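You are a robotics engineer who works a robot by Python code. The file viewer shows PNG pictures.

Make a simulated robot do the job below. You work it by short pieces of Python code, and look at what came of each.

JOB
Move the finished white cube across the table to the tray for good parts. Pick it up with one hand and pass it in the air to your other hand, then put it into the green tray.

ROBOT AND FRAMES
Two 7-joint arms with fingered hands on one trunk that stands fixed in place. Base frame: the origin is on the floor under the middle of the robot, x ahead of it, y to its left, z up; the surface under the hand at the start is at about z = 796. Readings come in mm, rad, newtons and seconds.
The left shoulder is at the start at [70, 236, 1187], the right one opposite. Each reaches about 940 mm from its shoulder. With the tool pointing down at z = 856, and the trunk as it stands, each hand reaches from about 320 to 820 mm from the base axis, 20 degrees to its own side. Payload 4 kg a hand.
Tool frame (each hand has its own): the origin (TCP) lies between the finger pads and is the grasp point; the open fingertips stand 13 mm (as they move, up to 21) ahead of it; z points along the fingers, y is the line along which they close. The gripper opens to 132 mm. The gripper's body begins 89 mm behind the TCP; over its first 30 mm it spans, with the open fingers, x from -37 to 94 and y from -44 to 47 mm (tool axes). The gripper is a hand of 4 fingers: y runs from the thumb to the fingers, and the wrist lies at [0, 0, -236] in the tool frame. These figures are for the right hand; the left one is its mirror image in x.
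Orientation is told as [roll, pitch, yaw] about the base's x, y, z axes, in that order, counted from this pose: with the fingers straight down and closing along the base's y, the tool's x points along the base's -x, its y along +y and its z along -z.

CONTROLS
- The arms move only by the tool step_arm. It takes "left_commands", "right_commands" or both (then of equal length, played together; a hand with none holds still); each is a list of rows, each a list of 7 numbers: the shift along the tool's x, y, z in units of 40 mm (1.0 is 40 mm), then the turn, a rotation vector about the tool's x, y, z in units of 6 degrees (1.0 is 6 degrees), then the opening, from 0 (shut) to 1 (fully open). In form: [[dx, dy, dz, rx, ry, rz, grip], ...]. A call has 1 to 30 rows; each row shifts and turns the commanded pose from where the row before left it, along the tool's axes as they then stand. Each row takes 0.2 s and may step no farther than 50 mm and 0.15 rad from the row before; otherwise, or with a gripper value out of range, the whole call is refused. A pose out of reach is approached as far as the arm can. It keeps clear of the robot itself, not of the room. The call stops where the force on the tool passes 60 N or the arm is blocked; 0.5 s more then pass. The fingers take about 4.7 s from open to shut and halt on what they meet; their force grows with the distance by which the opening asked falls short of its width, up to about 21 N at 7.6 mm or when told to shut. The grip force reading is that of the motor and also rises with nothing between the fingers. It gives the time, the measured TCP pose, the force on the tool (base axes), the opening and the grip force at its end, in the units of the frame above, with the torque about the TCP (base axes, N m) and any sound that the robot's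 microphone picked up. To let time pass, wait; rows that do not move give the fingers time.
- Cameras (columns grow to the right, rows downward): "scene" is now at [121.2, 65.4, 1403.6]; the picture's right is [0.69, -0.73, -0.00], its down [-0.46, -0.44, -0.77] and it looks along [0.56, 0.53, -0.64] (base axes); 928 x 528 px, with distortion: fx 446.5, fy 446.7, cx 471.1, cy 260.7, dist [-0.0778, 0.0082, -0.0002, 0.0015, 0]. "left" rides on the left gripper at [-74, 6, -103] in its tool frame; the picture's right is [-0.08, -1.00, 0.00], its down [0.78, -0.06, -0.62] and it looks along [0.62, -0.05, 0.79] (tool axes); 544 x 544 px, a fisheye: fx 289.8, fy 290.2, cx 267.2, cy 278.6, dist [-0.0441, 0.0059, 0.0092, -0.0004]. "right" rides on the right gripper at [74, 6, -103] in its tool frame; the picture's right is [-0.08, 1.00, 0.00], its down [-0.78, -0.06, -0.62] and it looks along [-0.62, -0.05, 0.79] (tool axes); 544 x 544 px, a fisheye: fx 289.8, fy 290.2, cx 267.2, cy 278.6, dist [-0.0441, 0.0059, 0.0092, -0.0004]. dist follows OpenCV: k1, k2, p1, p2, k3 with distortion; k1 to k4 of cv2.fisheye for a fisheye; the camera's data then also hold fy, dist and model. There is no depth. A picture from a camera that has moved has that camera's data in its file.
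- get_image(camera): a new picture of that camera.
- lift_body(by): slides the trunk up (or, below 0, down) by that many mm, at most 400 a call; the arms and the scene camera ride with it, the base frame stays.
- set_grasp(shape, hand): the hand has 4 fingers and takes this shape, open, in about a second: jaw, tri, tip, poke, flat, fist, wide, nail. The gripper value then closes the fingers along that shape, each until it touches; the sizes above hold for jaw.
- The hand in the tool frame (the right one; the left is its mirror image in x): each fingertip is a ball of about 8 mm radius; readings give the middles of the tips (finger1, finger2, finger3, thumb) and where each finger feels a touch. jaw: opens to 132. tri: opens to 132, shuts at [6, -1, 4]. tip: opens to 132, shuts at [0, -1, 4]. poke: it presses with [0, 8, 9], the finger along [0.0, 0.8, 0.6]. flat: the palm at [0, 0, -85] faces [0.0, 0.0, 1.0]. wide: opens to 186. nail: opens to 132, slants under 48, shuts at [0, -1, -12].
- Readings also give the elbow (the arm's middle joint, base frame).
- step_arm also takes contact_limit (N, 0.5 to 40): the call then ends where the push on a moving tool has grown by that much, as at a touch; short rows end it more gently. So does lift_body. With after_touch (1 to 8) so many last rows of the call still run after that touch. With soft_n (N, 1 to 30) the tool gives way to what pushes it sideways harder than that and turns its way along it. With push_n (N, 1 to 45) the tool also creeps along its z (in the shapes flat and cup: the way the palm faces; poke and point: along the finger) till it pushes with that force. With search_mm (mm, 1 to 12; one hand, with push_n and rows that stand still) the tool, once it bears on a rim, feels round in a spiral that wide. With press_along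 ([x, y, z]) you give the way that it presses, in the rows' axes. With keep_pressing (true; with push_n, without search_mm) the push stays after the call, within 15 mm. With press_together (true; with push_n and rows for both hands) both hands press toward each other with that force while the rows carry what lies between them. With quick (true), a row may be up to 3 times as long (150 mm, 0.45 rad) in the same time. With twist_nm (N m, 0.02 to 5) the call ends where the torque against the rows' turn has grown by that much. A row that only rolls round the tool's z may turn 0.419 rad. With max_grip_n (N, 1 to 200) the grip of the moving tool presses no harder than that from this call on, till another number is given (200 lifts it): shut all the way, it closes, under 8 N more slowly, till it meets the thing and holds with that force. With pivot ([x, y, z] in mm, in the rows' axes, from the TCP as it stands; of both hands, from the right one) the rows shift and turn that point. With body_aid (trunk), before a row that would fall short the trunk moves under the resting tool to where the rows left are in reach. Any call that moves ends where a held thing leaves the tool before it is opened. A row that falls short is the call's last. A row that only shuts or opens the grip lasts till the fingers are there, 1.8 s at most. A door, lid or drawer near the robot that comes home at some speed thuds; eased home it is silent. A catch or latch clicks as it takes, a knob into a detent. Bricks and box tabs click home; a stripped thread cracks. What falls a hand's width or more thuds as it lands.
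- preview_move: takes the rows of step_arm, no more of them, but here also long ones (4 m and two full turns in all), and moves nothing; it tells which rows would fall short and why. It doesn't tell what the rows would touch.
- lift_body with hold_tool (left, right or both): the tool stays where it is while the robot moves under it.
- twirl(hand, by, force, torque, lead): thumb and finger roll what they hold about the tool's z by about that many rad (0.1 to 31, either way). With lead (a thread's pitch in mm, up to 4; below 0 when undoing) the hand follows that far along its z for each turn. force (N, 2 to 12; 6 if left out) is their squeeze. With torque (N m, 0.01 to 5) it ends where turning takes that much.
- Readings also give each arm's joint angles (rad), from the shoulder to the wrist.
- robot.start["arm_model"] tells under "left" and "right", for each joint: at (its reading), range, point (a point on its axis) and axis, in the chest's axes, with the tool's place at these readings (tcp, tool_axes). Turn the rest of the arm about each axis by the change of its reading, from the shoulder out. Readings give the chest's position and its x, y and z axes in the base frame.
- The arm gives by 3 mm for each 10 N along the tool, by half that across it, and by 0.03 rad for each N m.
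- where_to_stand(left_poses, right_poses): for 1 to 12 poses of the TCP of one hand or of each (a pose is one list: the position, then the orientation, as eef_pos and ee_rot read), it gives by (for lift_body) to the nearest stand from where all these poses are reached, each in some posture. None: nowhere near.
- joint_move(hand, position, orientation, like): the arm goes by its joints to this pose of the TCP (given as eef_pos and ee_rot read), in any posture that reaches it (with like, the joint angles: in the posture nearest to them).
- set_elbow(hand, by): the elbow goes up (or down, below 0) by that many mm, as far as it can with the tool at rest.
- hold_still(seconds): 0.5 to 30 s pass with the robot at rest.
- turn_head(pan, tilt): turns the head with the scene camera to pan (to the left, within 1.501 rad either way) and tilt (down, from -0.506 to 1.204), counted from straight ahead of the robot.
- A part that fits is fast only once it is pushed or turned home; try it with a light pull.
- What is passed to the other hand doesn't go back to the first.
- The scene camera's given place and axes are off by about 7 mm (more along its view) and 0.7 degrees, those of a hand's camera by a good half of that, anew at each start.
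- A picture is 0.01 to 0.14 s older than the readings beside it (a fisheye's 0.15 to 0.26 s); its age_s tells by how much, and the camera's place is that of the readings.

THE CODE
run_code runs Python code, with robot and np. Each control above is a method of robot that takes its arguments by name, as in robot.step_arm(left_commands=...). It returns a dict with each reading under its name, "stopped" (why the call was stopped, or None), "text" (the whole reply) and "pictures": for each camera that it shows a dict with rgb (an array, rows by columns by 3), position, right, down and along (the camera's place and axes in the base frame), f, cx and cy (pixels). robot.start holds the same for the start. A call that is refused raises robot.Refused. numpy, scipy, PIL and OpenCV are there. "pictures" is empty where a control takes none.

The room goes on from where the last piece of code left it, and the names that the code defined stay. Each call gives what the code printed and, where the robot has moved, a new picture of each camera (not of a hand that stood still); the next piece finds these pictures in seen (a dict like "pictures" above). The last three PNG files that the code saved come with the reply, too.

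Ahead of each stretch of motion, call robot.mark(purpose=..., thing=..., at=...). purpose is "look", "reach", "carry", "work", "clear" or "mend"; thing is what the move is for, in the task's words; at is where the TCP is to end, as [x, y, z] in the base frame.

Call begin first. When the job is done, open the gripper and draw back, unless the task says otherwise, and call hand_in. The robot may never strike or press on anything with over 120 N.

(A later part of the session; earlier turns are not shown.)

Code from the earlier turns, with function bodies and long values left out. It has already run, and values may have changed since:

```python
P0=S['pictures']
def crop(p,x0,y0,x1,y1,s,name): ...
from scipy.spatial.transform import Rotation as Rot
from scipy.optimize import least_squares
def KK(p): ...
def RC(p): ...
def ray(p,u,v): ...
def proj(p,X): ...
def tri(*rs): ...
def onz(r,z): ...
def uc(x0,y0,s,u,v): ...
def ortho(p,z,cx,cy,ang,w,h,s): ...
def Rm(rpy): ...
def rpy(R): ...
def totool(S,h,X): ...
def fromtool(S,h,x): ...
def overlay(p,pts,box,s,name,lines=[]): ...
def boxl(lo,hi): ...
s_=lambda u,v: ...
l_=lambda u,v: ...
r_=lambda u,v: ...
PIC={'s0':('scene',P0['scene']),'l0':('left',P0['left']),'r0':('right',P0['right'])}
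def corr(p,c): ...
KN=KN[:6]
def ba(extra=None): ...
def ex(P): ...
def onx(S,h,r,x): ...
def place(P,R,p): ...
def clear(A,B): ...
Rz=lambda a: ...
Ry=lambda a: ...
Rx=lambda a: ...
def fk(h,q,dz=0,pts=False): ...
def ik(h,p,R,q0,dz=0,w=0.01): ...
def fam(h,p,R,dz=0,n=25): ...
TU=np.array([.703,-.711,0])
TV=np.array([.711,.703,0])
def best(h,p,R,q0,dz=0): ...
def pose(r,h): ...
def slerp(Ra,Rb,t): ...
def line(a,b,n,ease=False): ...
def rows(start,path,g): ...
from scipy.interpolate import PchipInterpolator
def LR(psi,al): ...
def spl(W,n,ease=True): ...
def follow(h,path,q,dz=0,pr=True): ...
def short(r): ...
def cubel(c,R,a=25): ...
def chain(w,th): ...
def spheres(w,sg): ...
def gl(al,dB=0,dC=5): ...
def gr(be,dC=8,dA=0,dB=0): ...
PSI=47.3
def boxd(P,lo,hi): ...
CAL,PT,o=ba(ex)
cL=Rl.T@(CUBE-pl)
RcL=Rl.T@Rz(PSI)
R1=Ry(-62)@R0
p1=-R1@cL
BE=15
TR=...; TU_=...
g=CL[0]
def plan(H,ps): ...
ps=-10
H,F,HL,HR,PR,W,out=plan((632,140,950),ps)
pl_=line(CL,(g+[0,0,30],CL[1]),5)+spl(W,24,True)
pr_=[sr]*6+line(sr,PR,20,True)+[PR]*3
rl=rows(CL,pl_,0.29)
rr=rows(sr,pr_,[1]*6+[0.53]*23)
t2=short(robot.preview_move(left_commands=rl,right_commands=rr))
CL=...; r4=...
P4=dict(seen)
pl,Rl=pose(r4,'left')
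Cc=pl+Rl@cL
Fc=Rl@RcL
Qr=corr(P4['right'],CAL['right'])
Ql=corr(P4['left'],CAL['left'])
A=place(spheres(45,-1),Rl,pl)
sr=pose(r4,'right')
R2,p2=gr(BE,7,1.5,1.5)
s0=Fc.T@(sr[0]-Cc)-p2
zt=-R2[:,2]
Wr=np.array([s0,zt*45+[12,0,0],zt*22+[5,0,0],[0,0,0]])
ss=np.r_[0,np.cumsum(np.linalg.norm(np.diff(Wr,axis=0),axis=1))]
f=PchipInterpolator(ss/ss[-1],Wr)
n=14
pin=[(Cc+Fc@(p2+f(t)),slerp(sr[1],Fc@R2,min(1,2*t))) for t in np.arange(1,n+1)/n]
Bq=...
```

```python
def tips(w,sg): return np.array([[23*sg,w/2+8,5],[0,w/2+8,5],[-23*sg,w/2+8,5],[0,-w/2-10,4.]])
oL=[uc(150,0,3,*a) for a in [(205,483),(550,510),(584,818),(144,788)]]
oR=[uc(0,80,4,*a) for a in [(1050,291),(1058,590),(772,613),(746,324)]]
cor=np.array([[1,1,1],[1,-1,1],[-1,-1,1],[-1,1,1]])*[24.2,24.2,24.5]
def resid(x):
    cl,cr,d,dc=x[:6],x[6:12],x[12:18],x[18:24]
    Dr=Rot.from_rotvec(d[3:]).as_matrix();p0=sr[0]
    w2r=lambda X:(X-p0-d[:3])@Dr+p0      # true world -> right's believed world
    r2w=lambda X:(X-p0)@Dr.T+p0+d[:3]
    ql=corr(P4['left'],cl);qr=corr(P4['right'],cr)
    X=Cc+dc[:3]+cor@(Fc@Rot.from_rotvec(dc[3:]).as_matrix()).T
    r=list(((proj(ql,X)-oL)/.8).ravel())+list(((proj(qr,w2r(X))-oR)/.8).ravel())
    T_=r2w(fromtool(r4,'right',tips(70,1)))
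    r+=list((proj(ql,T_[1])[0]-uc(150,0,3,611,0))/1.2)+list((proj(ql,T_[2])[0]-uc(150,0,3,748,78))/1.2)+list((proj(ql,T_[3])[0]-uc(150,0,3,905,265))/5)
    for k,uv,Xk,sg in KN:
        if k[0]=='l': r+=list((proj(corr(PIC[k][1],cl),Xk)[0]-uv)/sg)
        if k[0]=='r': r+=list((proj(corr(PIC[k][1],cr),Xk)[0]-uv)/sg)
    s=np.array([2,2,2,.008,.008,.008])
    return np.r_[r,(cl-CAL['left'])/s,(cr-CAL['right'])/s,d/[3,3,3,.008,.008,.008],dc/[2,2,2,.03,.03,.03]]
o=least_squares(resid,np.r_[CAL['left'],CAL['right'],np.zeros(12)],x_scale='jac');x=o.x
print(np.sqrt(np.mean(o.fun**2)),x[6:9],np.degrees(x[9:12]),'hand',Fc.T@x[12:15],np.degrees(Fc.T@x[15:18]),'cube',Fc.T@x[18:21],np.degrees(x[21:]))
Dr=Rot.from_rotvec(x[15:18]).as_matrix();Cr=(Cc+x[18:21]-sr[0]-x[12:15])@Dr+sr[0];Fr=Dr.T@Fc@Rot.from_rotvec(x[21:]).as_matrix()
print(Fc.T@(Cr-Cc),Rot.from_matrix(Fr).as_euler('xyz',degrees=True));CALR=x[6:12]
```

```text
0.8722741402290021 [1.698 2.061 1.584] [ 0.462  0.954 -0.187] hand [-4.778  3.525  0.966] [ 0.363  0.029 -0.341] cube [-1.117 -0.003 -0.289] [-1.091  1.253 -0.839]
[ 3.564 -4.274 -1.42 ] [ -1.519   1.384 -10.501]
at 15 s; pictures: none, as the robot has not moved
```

```python
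Ct=Cc+Fc@[3.5,-3.9,-1];Ft_=slerp(Fc,Fr,0.6)
R2,p2=gr(BE+0.5,6,1.0,1.0)
s0=Ft_.T@(sr[0]-Ct)-p2;zt=-R2[:,2]
Wr=np.array([s0,zt*45+[11,0,0],zt*22+[4.5,0,0],[0,0,0]]);ss=np.r_[0,np.cumsum(np.linalg.norm(np.diff(Wr,axis=0),axis=1))]
f=PchipInterpolator(ss/ss[-1],Wr);n=18
pin=[(Ct+Ft_@(p2+f(t)),slerp(sr[1],Ft_@R2,min(1,2*t))) for t in np.arange(1,n+1)/n]
rr=rows(sr,pin,0.53)
robot.mark(purpose='reach',thing='finished white cube in the left hand',at=[float(x) for x in pin[-1][0]])
r5=robot.step_arm(right_commands=rr,contact_limit=4);print(r5['text']);CR=pin[-1];print(CR[0],rpy(CR[1]))
```

```text
clock: 20.1
left_eef_pos: [617.5, 141.9, 957.9]
left_ee_rot: [-0.008, -1.077, -0.173]
left_contact_force: [-0.5, 0.3, -2.2]
left_torque: [0.02, 0.05, -0.01]
left_grip_width: 44.9
left_finger_force: 18.8
left_shape: jaw
left_fingertips: [[-22.3, 29.3, 5.2], [-0.3, 29.0, 5.7], [22.4, 30.0, 4.7], [-0.4, -33.3, 2.4]]
left_touch: [[-21.4, 24.1, 5.2], [0.4, 23.5, 4.9], [22.8, 24.5, 4.7], [-0.5, -25.6, 3.3]]
left_joint angles: [-1.04, 2.496, 0.684, 2.243, -0.354, -0.967, -2.194]
left_elbow: [331.6, 429.7, 1312.9]
right_eef_pos: [634.5, 134.8, 959.4]
right_ee_rot: [-0.015, 0.256, -1.753]
right_contact_force: [0.3, -0.1, 0.6]
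right_torque: [-0.02, 0.01, -0.03]
right_grip_width: 69.7
right_finger_force: 0.1
right_shape: jaw
right_fingertips: [[23.3, 43.0, 4.6], [0.3, 42.8, 5.2], [-23.0, 42.7, 5.2], [-0.9, -45.6, 3.8]]
right_joint angles: [1.838, -0.209, -1.89, 0.787, -1.225, 0.548, 2.852]
right_elbow: [395.3, -131.1, 1268.2]
right joints allow a turn about the tool's z of: [0.349, -6.283]
trunk travel left (down, up): [-667.0, 273.0]
chest position: [5.3, 2.5, 1188.2]
chest axes: [[1.0, 0.0, -0.0043], [0.0, 1.0, -0.0014], [0.0043, 0.0014, 1.0]]
head pan, tilt: [0.754, 0.686]
[633.112 134.365 961.663] [-0.016  0.254 -1.754]
at 20 s; pictures: scene, right
```

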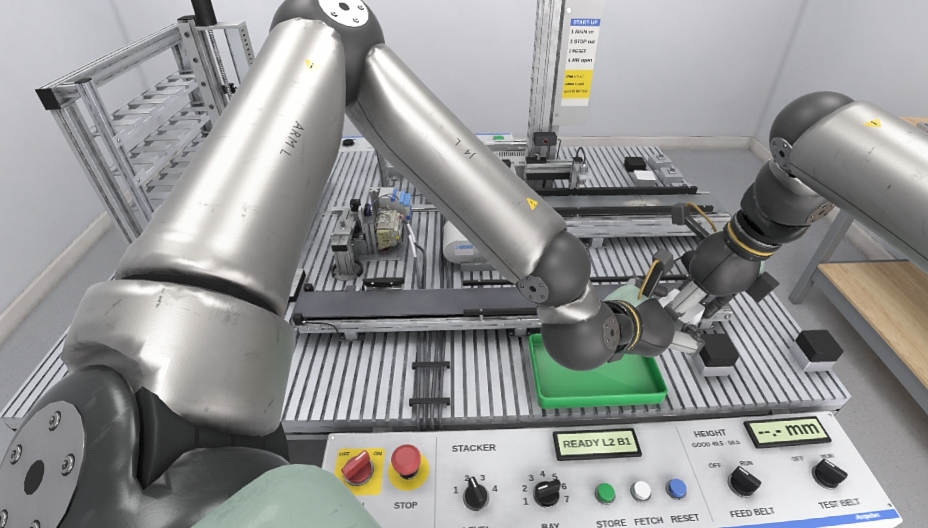

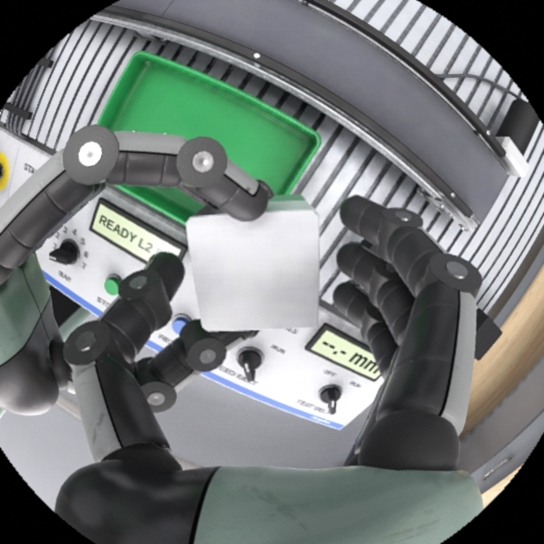

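```python
P5=dict(seen);P5['left']=robot.get_image(camera='left')['pictures']['left']
Qr=corr(P5['right'],CALR);Ql=corr(P5['left'],CAL['left'])
overlay(Qr,np.vstack([fromtool(r5,'right',tips(70,1)),fromtool(r5,'right',tips(33,1))]),(100,140,420,380),4,'a.png',cubel(Cr,Fr,24.4))
crop(P5['left'],0,0,544,544,2,'b.png')
print((fromtool(r5,'right',tips(70,1))-Cr)@Fr)
```

```text
[[ 45.047  24.34   11.065]
 [ 45.211   2.251   4.656]
 [ 45.376 -19.837  -1.753]
 [-42.792   1.566   4.757]]
at 20 s; pictures: a.png, b.png
```

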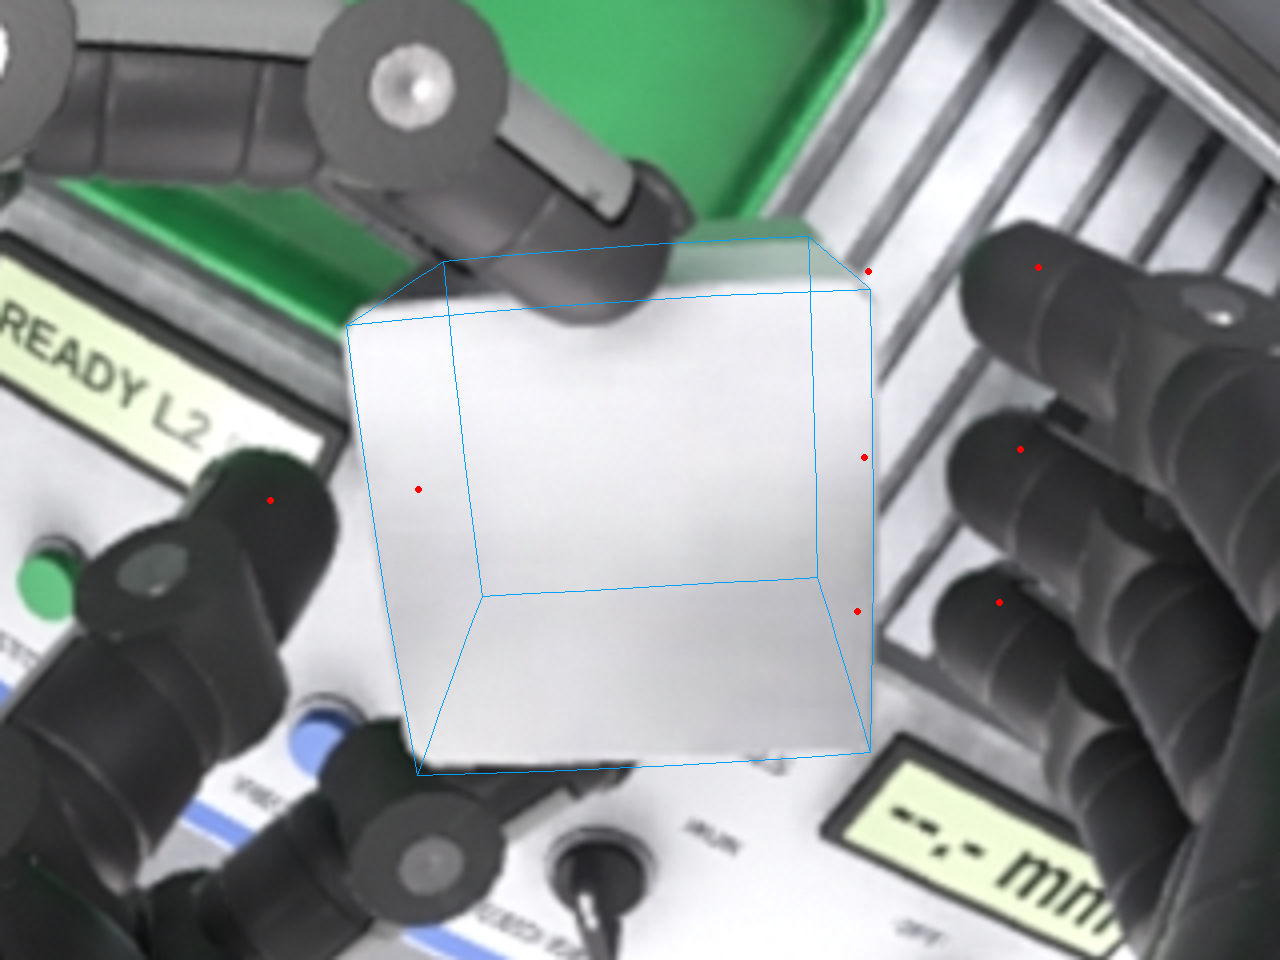

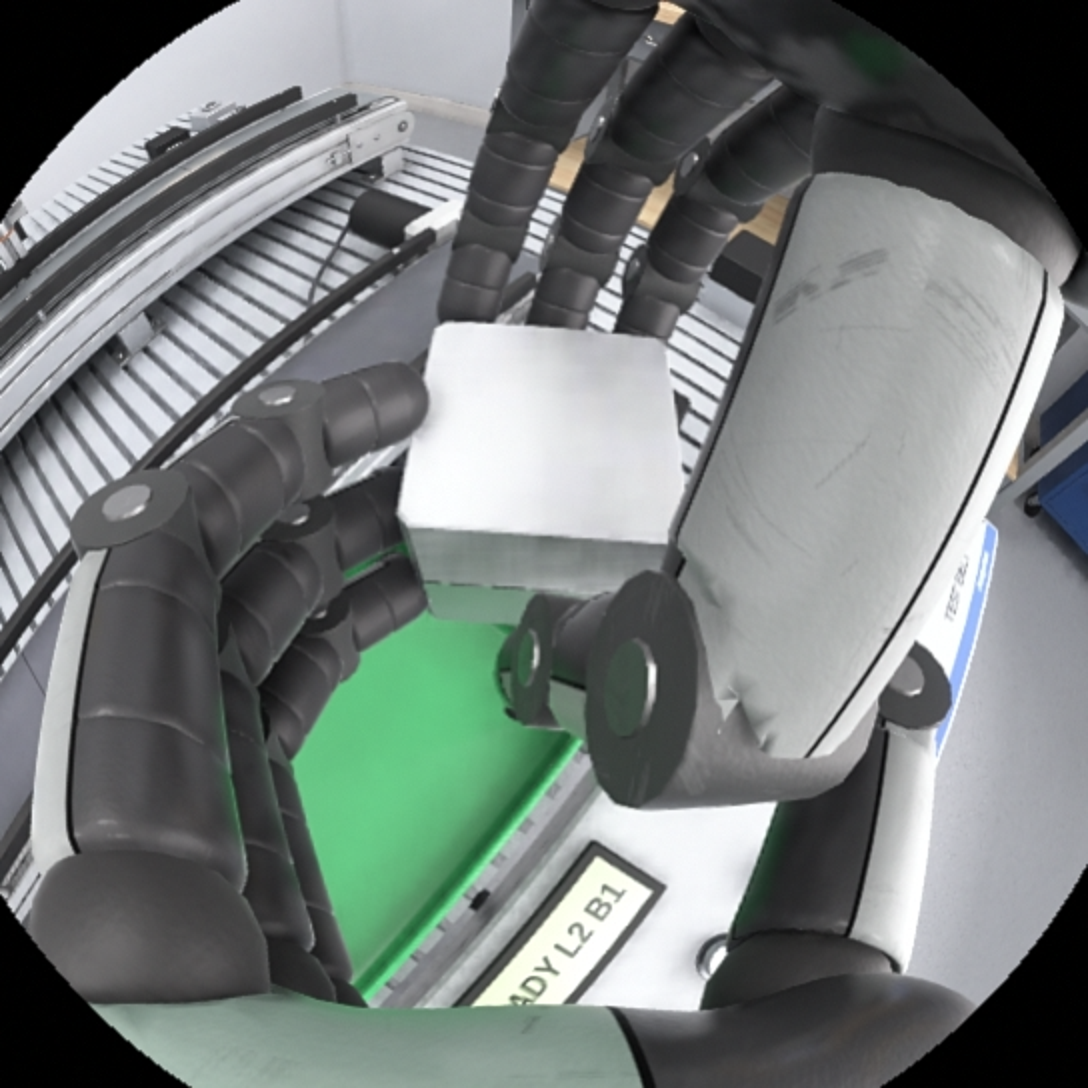

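```python
r6=robot.step_arm(right_commands=[[0,0,0,0,0,0,0.29]]*2);print(r6['text'])
```

```text
clock: 21.3
left_eef_pos: [618.0, 141.9, 958.2]
left_ee_rot: [-0.008, -1.077, -0.171]
left_contact_force: [1.0, -0.4, -2.1]
left_mean force: [0.39, -0.31, -1.87]
left_torque: [0.02, 0.02, 0.02]
left_grip_width: 44.9
left_finger_force: 18.6
left_shape: jaw
left_fingertips: [[-22.3, 29.3, 5.2], [-0.3, 29.0, 5.7], [22.4, 30.0, 4.7], [-0.4, -33.3, 2.4]]
left_touch: [[-20.7, 24.0, 5.3], [-0.6, 24.2, 5.3], [22.5, 22.9, 4.9], [-0.3, -26.3, 3.1]]
left_joint angles: [-1.04, 2.498, 0.686, 2.241, -0.356, -0.967, -2.192]
left_elbow: [335.7, 429.0, 1313.2]
right_eef_pos: [634.2, 135.1, 959.0]
right_ee_rot: [-0.015, 0.254, -1.753]
right_contact_force: [-0.8, 0.1, -0.9]
right_mean force: [-0.76, 0.33, -0.03]
right_torque: [0.0, -0.03, -0.01]
right_grip_width: 46.0
right_finger_force: 20.9
right_shape: jaw
right_fingertips: [[23.3, 30.1, 4.9], [0.2, 29.6, 5.2], [-22.5, 30.1, 5.9], [-0.1, -31.7, 3.0]]
right_touch: [[22.8, 25.2, 4.6], [0.5, 23.4, 5.3], [-23.2, 24.2, 4.8], [-0.1, -26.4, 2.7]]
right_joint angles: [1.836, -0.208, -1.888, 0.789, -1.223, 0.546, 2.854]
right_elbow: [396.9, -134.6, 1267.0]
right joints allow a turn about the tool's z of: [0.349, -6.283]
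trunk travel left (down, up): [-667.0, 273.0]
chest position: [5.3, 2.5, 1188.2]
chest axes: [[1.0, 0.0, -0.0043], [0.0, 1.0, -0.0014], [0.0043, 0.0014, 1.0]]
head pan, tilt: [0.754, 0.686]
at 21 s; pictures: scene, right
```

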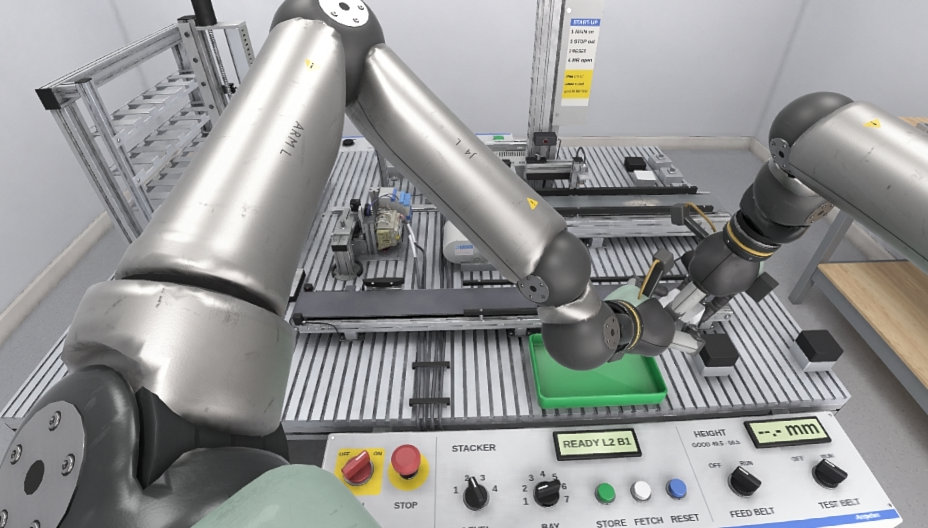

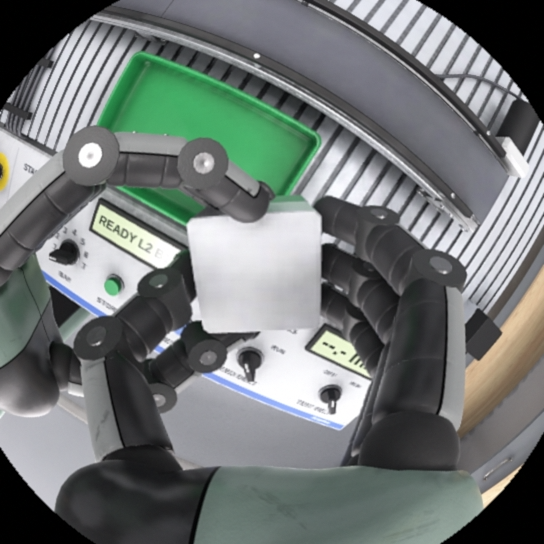

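```python
sl=pose(r6,'left');sr=pose(r6,'right');hl=sl[0]
Bq=place(spheres(46,1),sr[1],sr[0]+Fc@[-4.5,2.5,1])
out=spl([[*hl,ps,62],[*(hl+F@[-62,0,0]),ps,62],[*(hl+F@[-72,85,0]),ps+5,62],[535,430,990,17,60]],19,True)
for p,R in out[:10]:
    A=place(spheres(76,-1),R,p);Ac=A.copy();Ac[:,:3]=(A[:,:3]-Cc)@Fc
    print((F.T@(p-hl)).round(),clear(A,Bq),round(boxd(Ac,-np.ones(3)*24.5,np.ones(3)*24.5),1))
rl=[[0,0,0,0,0,0,0.58]]+rows(sl,out,0.58)
t=short(robot.preview_move(left_commands=rl));print(t)
mc=min(clear(place(spheres(76,-1),R,p),Bq)[0] for p,R in out)
if 'every' in t and mc>8:
    robot.mark(purpose='clear',thing='finished white cube',at=[float(x) for x in out[-1][0]])
    r7=robot.step_arm(left_commands=rl);print(r7['text']);CL=out[-1]
```

```text
[-16.  -2.   0.] (np.float64(24.3), 'thumb', 'thumb') 11.7
[-35.  -4.   0.] (np.float64(25.9), 'fing', 'thumb') 11.6
[-53.  -4.   0.] (np.float64(30.1), 'fing', 'thumb') 23.2
[-62.   0.   0.] (np.float64(35.9), 'thumb', 'thumb') 32.4
[-63.  12.   0.] (np.float64(28.6), 'thumb', 'thumb') 38.0
[-66.  34.   0.] (np.float64(20.0), 'thumb', 'thumb') 38.1
[-69.  62.   0.] (np.float64(23.9), 'thumb', 'thumb') 39.6
[-72.  87.   0.] (np.float64(39.7), 'thumb', 'thumb') 44.1
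[-76. 108.   1.] (np.float64(58.0), 'thumb', 'thumb') 56.2
[-81. 130.   2.] (np.float64(78.0), 'thumb', 'thumb') 72.9
every row is in reach
clock: 27.1
left_eef_pos: [535.6, 428.7, 987.5]
left_ee_rot: [-0.007, -1.055, 0.306]
left_contact_force: [0.4, -0.3, 0.2]
left_torque: [0.03, 0.02, 0.0]
left_grip_width: 75.4
left_finger_force: 0.1
left_shape: jaw
left_fingertips: [[-23.2, 45.9, 5.0], [0.1, 45.9, 5.8], [22.9, 46.9, 3.9], [-0.4, -47.1, 4.1]]
left_joint angles: [-0.157, 2.023, -0.215, 2.426, -0.377, -0.899, -2.286]
left_elbow: [121.6, 550.4, 1325.2]
right_eef_pos: [634.5, 135.2, 959.6]
right_ee_rot: [-0.015, 0.254, -1.753]
right_contact_force: [0.1, -0.3, 0.3]
right_torque: [0.0, 0.0, 0.03]
right_grip_width: 45.5
right_finger_force: 19.8
right_shape: jaw
right_fingertips: [[23.3, 30.1, 4.9], [0.2, 29.6, 5.2], [-22.5, 30.1, 5.9], [-0.1, -31.7, 3.0]]
right_touch: [[22.6, 24.0, 4.9], [-0.2, 24.2, 5.1], [-22.5, 24.4, 5.9], [-0.1, -26.1, 3.4]]
right_joint angles: [1.845, -0.208, -1.909, 0.796, -1.206, 0.565, 2.866]
right_elbow: [390.6, -135.7, 1268.7]
left joints allow a turn about the tool's z of: [0.873, -5.411]
trunk travel left (down, up): [-667.0, 273.0]
chest position: [4.5, 2.7, 1186.3]
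chest axes: [[1.0, 0.0, -0.0036], [0.0, 1.0, -0.0022], [0.0036, 0.0022, 1.0]]
head pan, tilt: [0.754, 0.686]
at 27 s; pictures: scene, left
```

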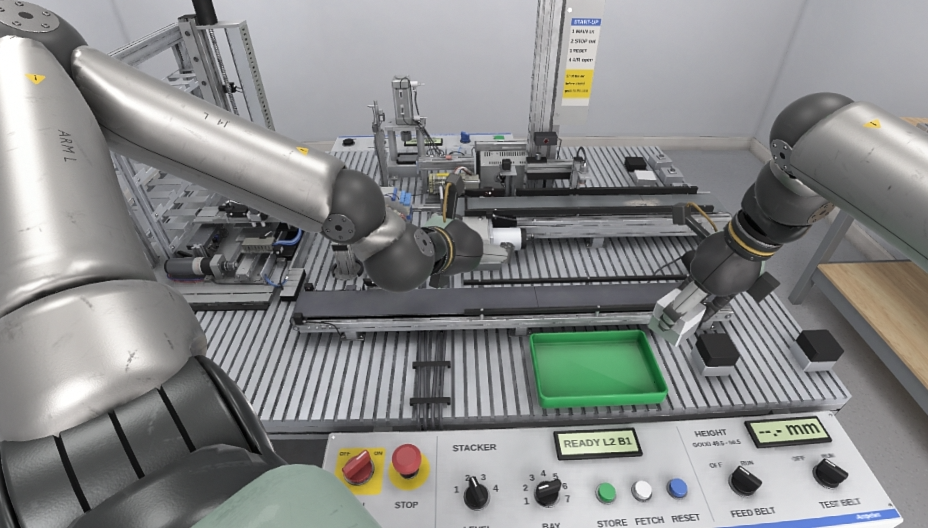

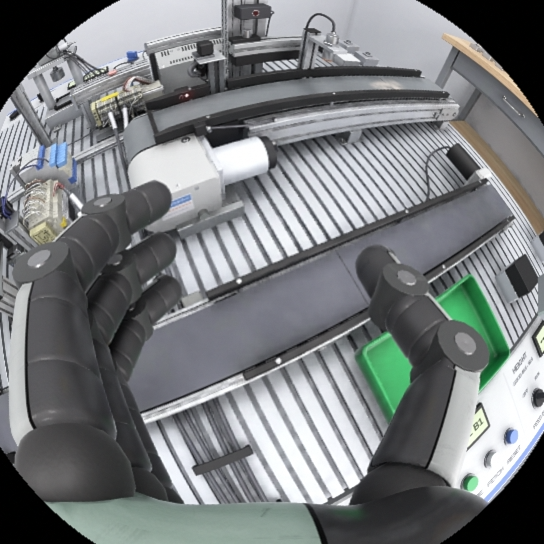

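```python
P7=dict(seen);P7['right']=robot.get_image(camera='right')['pictures']['right']
Qr=corr(P7['right'],CALR);TP=[PT['tray'+i] for i in ['BL','BR','FR','FL']]
overlay(Qr,[],(60,30,380,350),4,'a.png',[(TP[i],TP[(i+1)%4]) for i in range(4)])
Qs=corr(P7['scene'],CAL['scene'])
overlay(Qs,[],(510,260,760,420),5,'b.png',[(TP[i],TP[(i+1)%4]) for i in range(4)]+cubel(Cc,Fc,24.4))
```

```text
at 27 s; pictures: a.png, b.png
```

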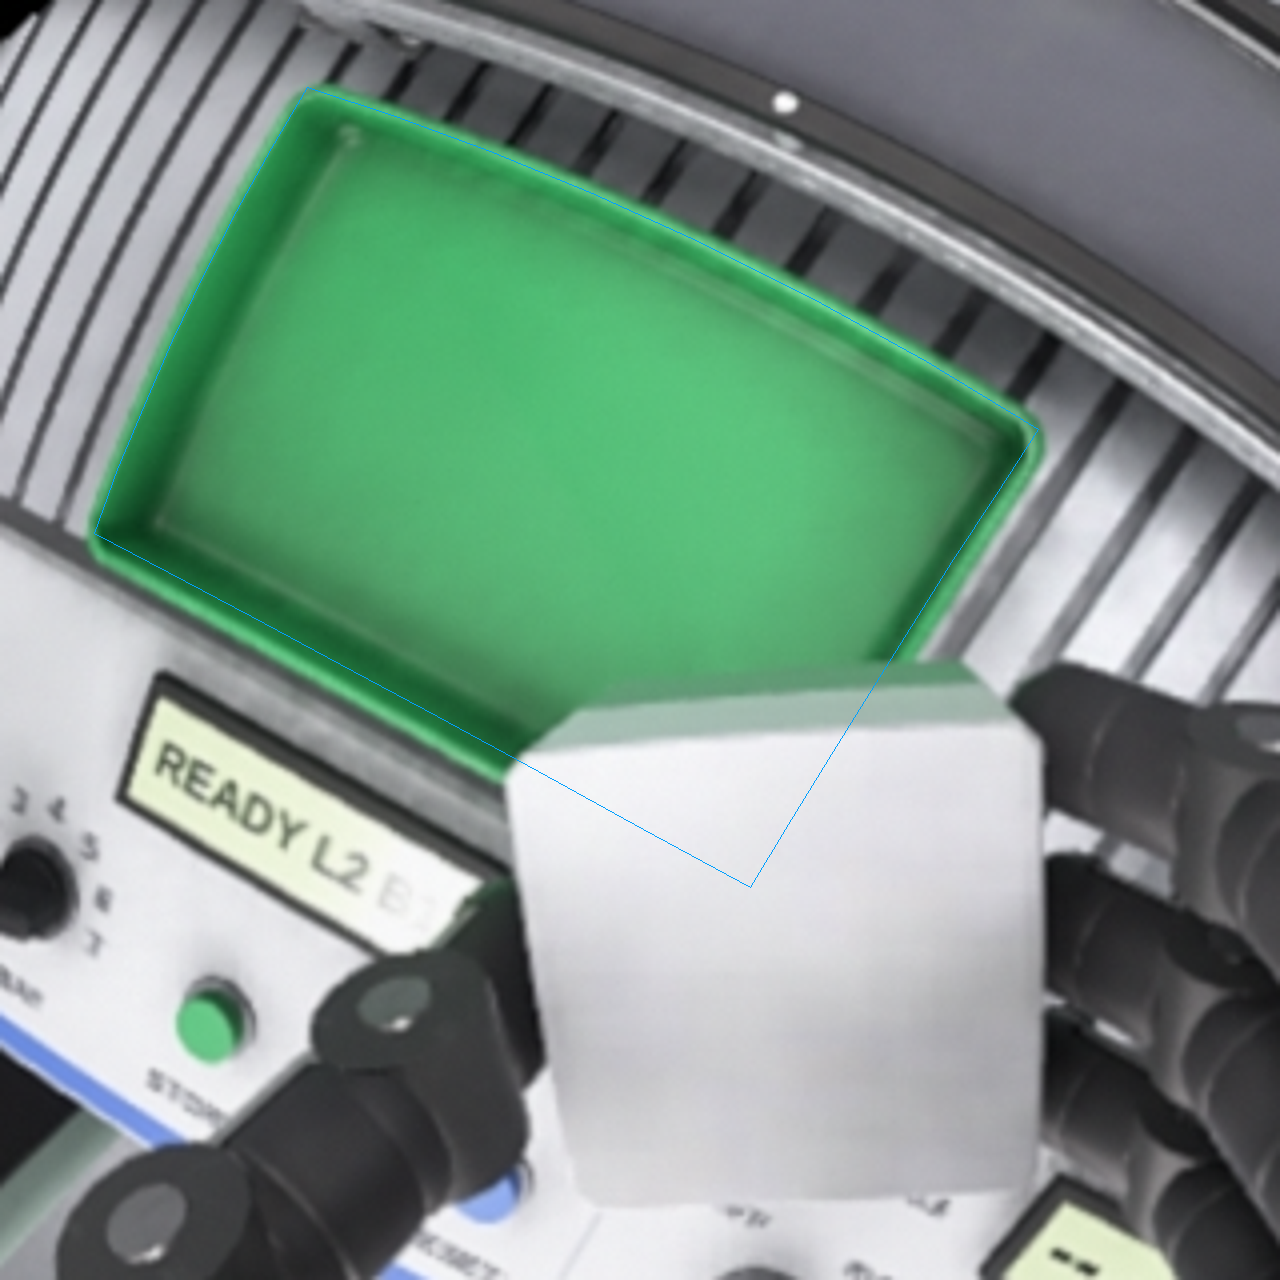

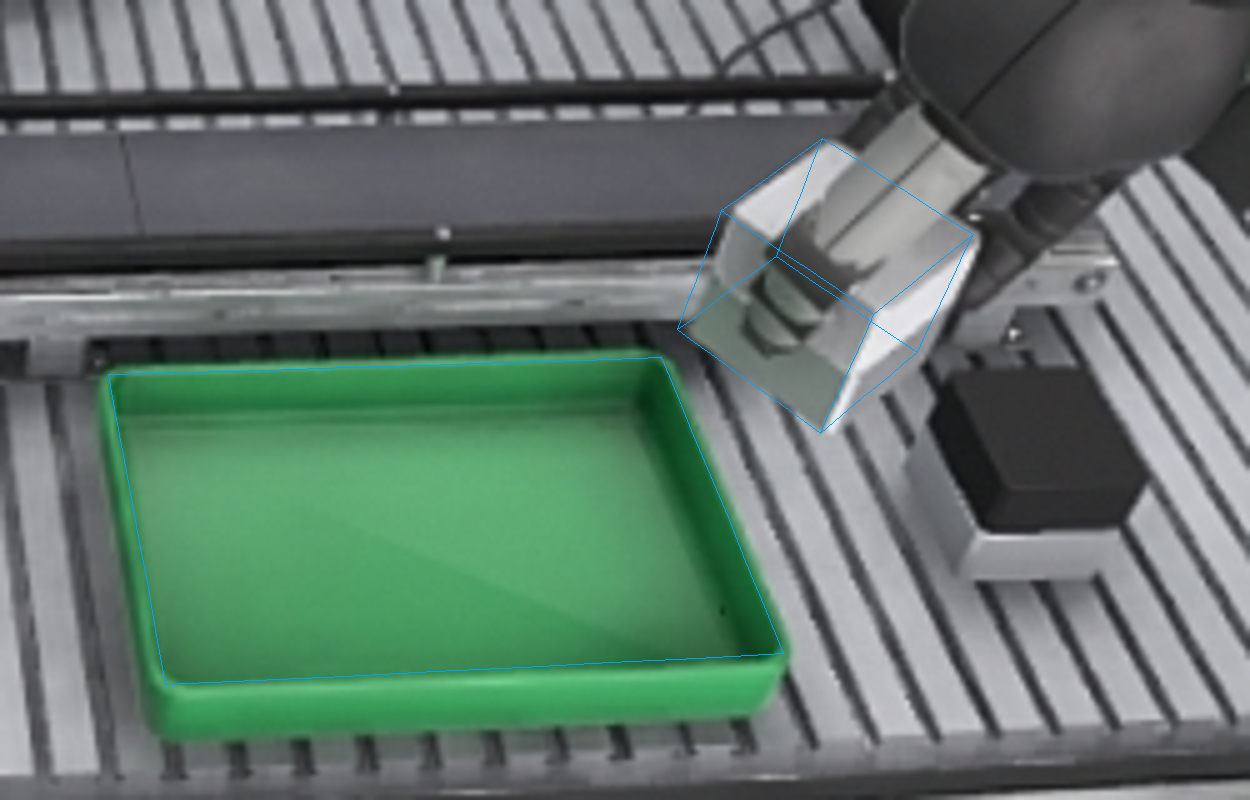

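```python
sr=pose(r7,'right')
ob=[uc(60,30,4,*a) for a in [(1040,720),(1037,1186),(580,1210),(503,755),(975,660),(602,682)]]
cor6=np.array([[1,1,1],[1,-1,1],[-1,-1,1],[-1,1,1],[1,1,-1],[-1,1,-1]])*[24.3,24.3,24.6]
def rs(x):
    X=Cr+x[:3]+cor6@(Fr@Rot.from_rotvec(x[3:]).as_matrix()).T
    e=proj(Qr,X)-ob;e[4:,0]*=.3
    return np.r_[e.ravel(),x[3:]/0.05]
o=least_squares(rs,np.zeros(6),x_scale='jac');Cn=Cr+o.x[:3];Fn=Fr@Rot.from_rotvec(o.x[3:]).as_matrix()
print(o.fun,Cn,Rot.from_matrix(Fn).as_euler('xyz',degrees=True))
cR=sr[1].T@(Cn-sr[0]);RcR=sr[1].T@Fn;print(cR,RcR)
Tn=np.array([onz(ray(Qr,*uc(60,30,4,*a)),829) for a in [(310,90),(1038,428),(95,545)]]);print(Tn)
TCn=(Tn[1]+Tn[2])/2;print(TCn)
TC=np.r_[TCn[:2],0]
for du,dv,pt in [(15,-4,-10),(20,-5,-10),(15,-4,-13),(10,-3,-12)]:
    c=TC+du*TU+dv*TV+[0,0,824.5];Rt=Rz(pt)@RcR.T;Pt=c-Rt@cR
    Bq=place(spheres(68,1),Rt,Pt);u=(Bq[:,:3]-TC)@TU;v=(Bq[:,:3]-TC)@TV
    m=[(np.hypot(w,np.maximum(0,Bq[:,2]-830))-Bq[:,3]).min().round(1) for w in [95-u,95+u,60-v,60+v]]
    up=(Pt+[0,0,45],Rt)
    print(du,dv,pt,m,short(robot.preview_move(right_commands=rows(sr,line(sr,up,8)+line(up,(Pt-[0,0,8],Rt),8),0.29))),best('right',Pt,Rt,np.array(r7['right_joint angles']))[:3])
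```

```text
[ 0.046 -0.212 -0.029  0.205 -0.317 -0.139  0.309  0.173 -0.143 -0.35   0.088  0.353  0.492  0.037 -0.029] [632.268 135.561 951.526] [ -0.112   1.488 -10.585]
[-2.076 -2.143  7.835] [[-0.009  0.967  0.253]
 [ 1.     0.006  0.011]
 [ 0.009  0.253 -0.967]]
[[555.682 324.232 829.   ]
 [691.983 188.901 829.   ]
 [468.899 234.988 829.   ]]
[580.441 211.945 829.   ]
15 -4 -10 [np.float64(15.4), np.float64(65.5), np.float64(11.8), np.float64(20.2)] every row is in reach (array([ 1.51, -0.34, -1.69,  0.65, -1.22,  0.13,  2.76]), 0.01, 0.06)
20 -5 -10 [np.float64(11.1), np.float64(70.5), np.float64(12.7), np.float64(19.2)] every row is in reach (array([ 1.51, -0.33, -1.69,  0.66, -1.22,  0.14,  2.76]), 0.01, 0.07)
15 -4 -13 [np.float64(15.0), np.float64(64.3), np.float64(12.9), np.float64(21.9)] every row is in reach (array([ 1.48, -0.33, -1.61,  0.65, -1.26,  0.04,  2.77]), 0.01, 0.07)
10 -3 -12 [np.float64(19.4), np.float64(59.7), np.float64(11.6), np.float64(22.3)] every row is in reach (array([ 1.49, -0.34, -1.63,  0.65, -1.25,  0.06,  2.77]), 0.01, 0.06)
at 27 s; pictures: scene
```

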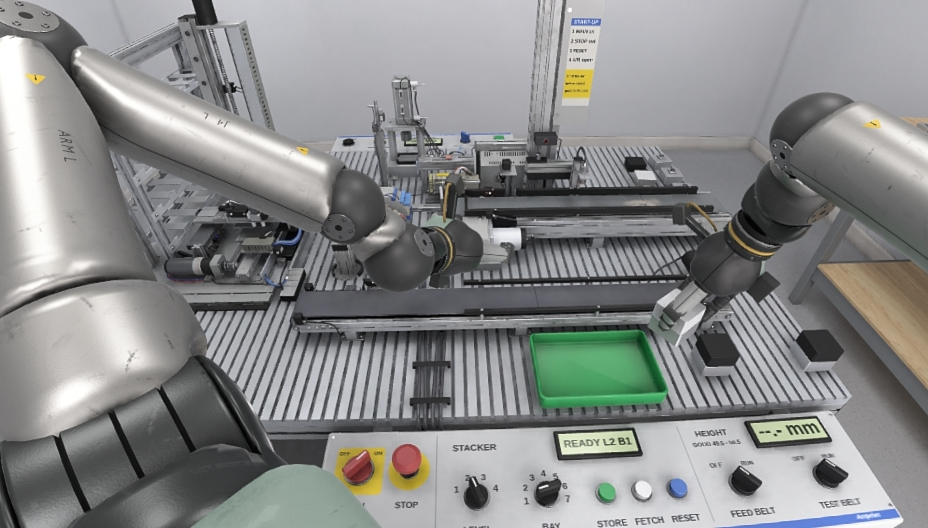

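```python
c=TC+15*TU-6*TV+[0,0,824.5];Rt=slerp(Rz(-12)@RcR.T,Rz(-1.4)@sr[1],0.3);Pt=c-Rt@cR
a=sr[0];b=Pt+[0,0,85];e=Pt+[0,0,16];n=11
ts=np.arange(1,n+1)/n;ts=0.4*ts+0.6*(3*ts**2-2*ts**3)
pp=[((1-t)**2*a+2*t*(1-t)*b+t*t*e,slerp(sr[1],Rt,t)) for t in ts]
robot.mark(purpose='carry',thing='finished white cube into the green tray',at=[float(x) for x in Pt])
r8=robot.step_arm(right_commands=rows(sr,pp,0.29));print(r8['stopped'],r8['right_eef_pos'],e,r8['right_contact_force'],r8['right_grip_width'])
if r8['stopped'] is None:
    r9=robot.step_arm(right_commands=rows(pp[-1],line(pp[-1],(Pt-[0,0,9],Rt),10),0.29),contact_limit=2.5);print(r9['text']);print(Pt,rpy(Rt))
```

```text
None [589.3, 195.6, 849.9] [588.796 196.665 848.613] [-0.2, 1.4, -0.1] 45.5
clock: 32.1
left_eef_pos: [535.0, 429.0, 989.4]
left_ee_rot: [-0.007, -1.055, 0.306]
left_contact_force: [0.5, -0.1, 0.4]
left_torque: [0.01, 0.0, -0.03]
left_grip_width: 75.4
left_finger_force: 0.0
left_shape: jaw
left_fingertips: [[-23.2, 45.9, 5.0], [0.1, 45.9, 5.8], [22.9, 46.9, 3.9], [-0.4, -47.1, 4.1]]
left_joint angles: [-0.145, 2.033, -0.215, 2.429, -0.391, -0.89, -2.267]
left_elbow: [121.4, 549.0, 1326.2]
right_eef_pos: [589.4, 195.8, 840.3]
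right_ee_rot: [0.004, 0.259, -1.775]
right_contact_force: [-1.1, 0.3, 0.1]
right_torque: [-0.04, -0.06, 0.02]
right_grip_width: 45.6
right_finger_force: 20.5
right_shape: jaw
right_fingertips: [[23.3, 30.1, 4.9], [0.2, 29.6, 5.2], [-22.5, 30.1, 5.9], [-0.1, -31.7, 3.0]]
right_touch: [[22.9, 24.6, 5.4], [0.1, 23.7, 4.4], [-23.1, 24.7, 5.1], [-0.4, -25.8, 3.0]]
right_joint angles: [1.581, -0.279, -1.766, 0.813, -1.171, 0.199, 2.923]
right_elbow: [394.8, -108.9, 1180.6]
right joints allow a turn about the tool's z of: [0.524, -2.967]
trunk travel left (down, up): [-662.0, 278.0]
chest position: [3.0, 2.5, 1182.4]
chest axes: [[1.0, 0.0, -0.0031], [0.0, 1.0, -0.0022], [0.0031, 0.0022, 1.0]]
head pan, tilt: [0.754, 0.686]
stopped in row 7 (right hand): the force on the tool changed by as much as was asked; the commanded pose now lies on the row's line, as far along as the tool got
[588.796 196.665 832.613] [ 0.004  0.255 -1.773]
at 32 s; pictures: scene, right
```

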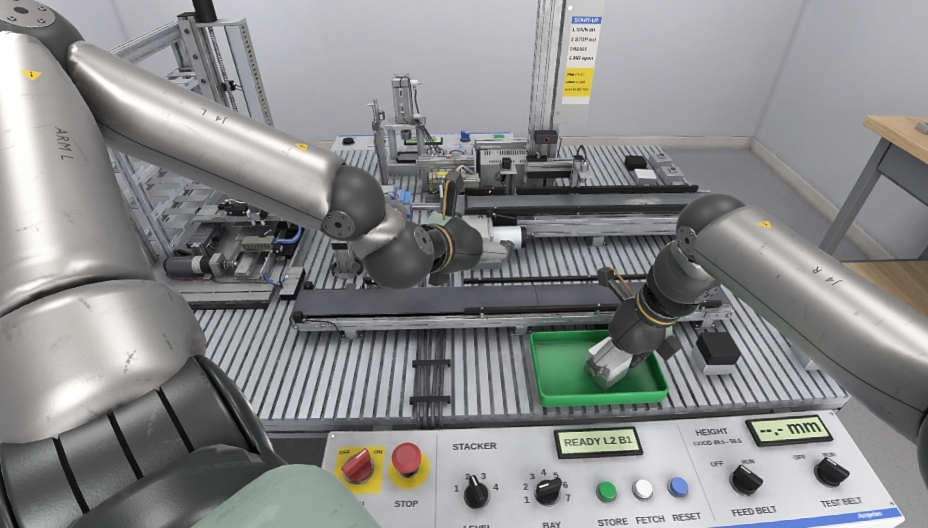

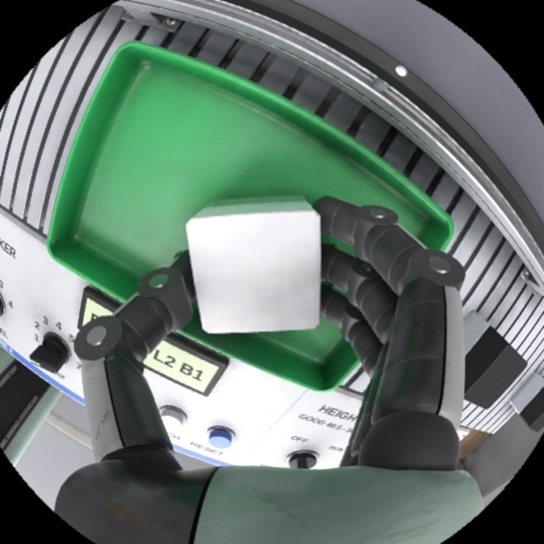

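```python
P9=dict(seen);Q9=corr(P9['right'],CALR)
sr=pose(r9,'right');Cn=sr[0]+sr[1]@cR;Fn=sr[1]@RcR;print(Cn)
Tn4=[Tn[0],Tn[1],Tn[1]+Tn[2]-Tn[0],Tn[2]]
overlay(Q9,[],(20,10,480,410),3,'a.png',[(Tn4[i],Tn4[(i+1)%4]) for i in range(4)])
crop(P9['scene'],560,320,690,420,9,'b.png')
pl9=robot.get_image(camera='left')['pictures']['left'];crop(pl9,340,250,544,450,5,'c.png')
```

```text
[587.332 196.23  832.186]
at 32 s; pictures: a.png, b.png, c.png
```

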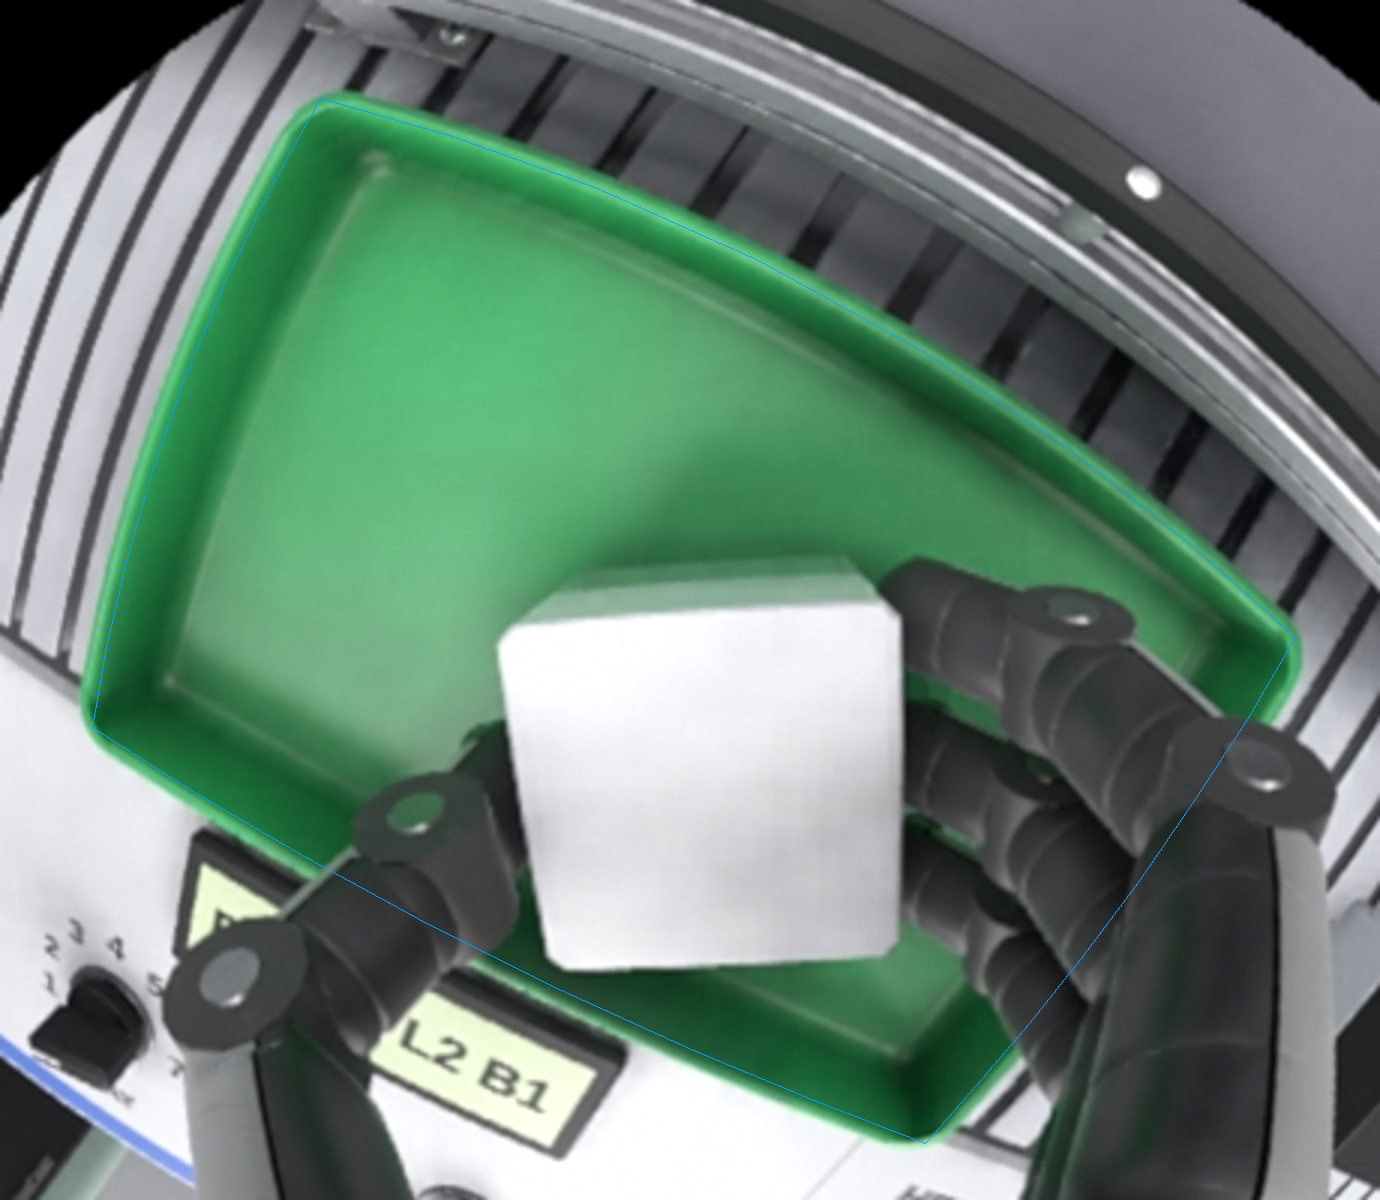

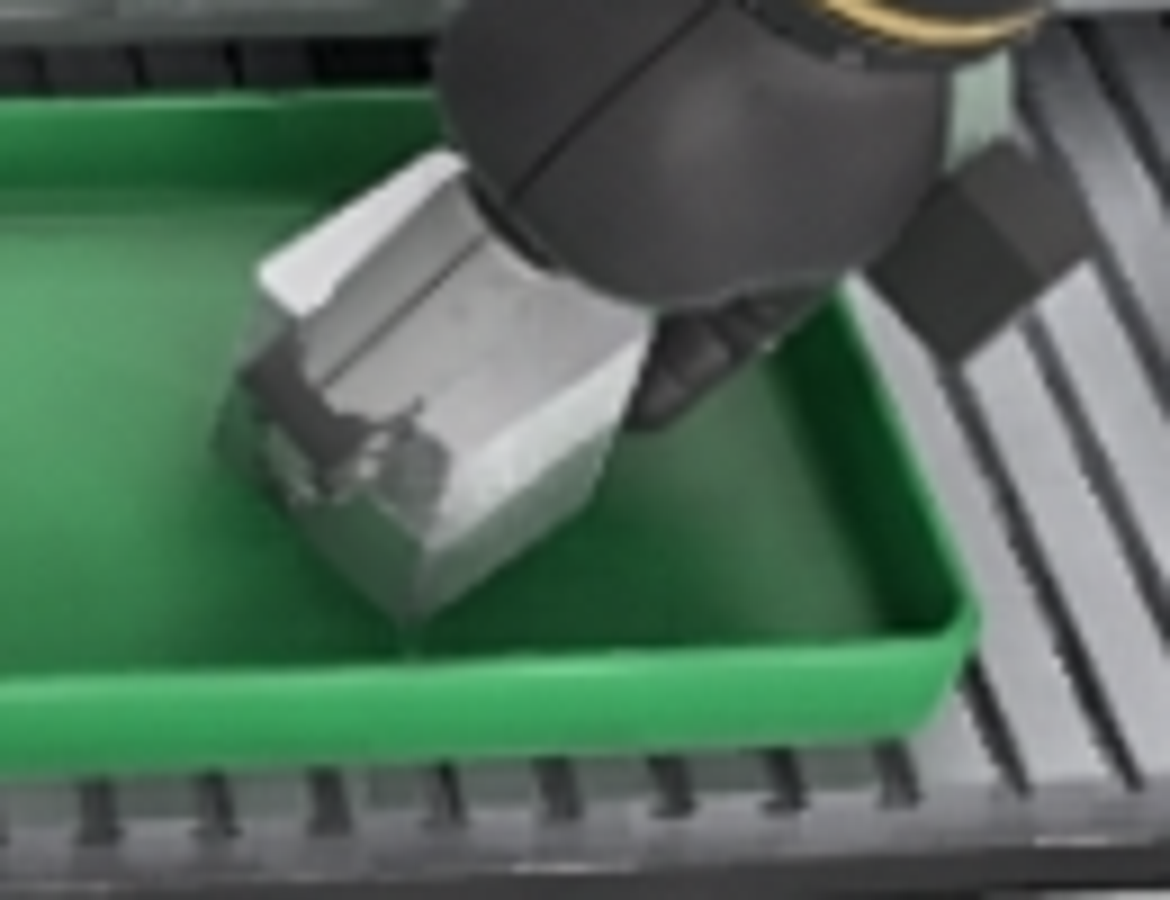

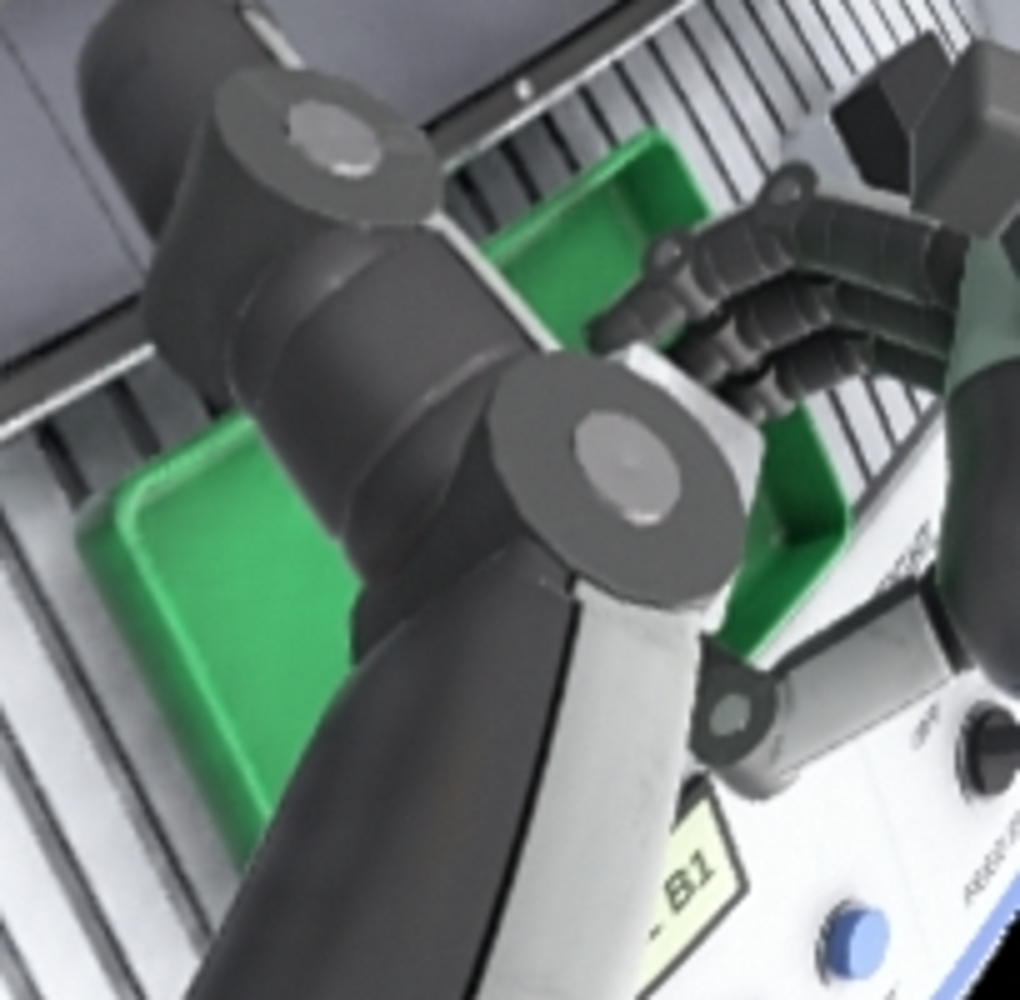

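```python
for n,a,b in [('BL',(350,134),(376,162)),('FL',(160,523),(170,682)),('BR',(992,447),(1220,632)),('rimBL',(310,90),(320,97)),('rimBR',(1038,428),(1294,645)),('rimFL',(95,545),(90,722)),('screw',(410,36),(452,35))]:
    print(n,tri(ray(Qr,*uc(60,30,4,*a)),ray(Q9,*uc(20,10,3,*b))))
Q00=corr(P0['right'],CALR)
print(tri(ray(Q00,*uc(300,50,6,940,495)),ray(Q9,*uc(20,10,3,376,162))),tri(ray(Q00,*uc(300,50,6,450,940)),ray(Q9,*uc(20,10,3,1220,632))))
h=robot.hold_still(seconds=0.6);print({k:v for k,v in h.items() if 'force' in k})
```

```text
BL (array([554.236, 320.07 , 803.11 ]), [0.1, 0.1])
FL (array([478.406, 235.993, 810.222]), [0.0, 0.0])
BR (array([683.641, 187.673, 813.373]), [0.4, 0.4])
rimBL (array([557.271, 321.63 , 833.362]), [0.1, 0.1])
rimBR (array([691.429, 188.373, 829.776]), [0.6, 0.6])
rimFL (array([466.616, 235.972, 826.413]), [0.4, 0.4])
screw (array([574.737, 344.304, 800.755]), [0.1, 0.1])
(array([556.853, 315.796, 814.32 ]), [1.8, 1.8]) (array([680.783, 189.67 , 818.502]), [0.3, 0.3])
{'left_contact_force': [-0.1, -0.2, 0.3], 'left_mean force': [0.01, 0.16, 0.25], 'left_finger_force': 0.1, 'right_contact_force': [0.4, 0.4, 1.8], 'right_mean force': [0.0, 0.08, 0.93], 'right_finger_force': 20.3}
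at 33 s; pictures: scene
```

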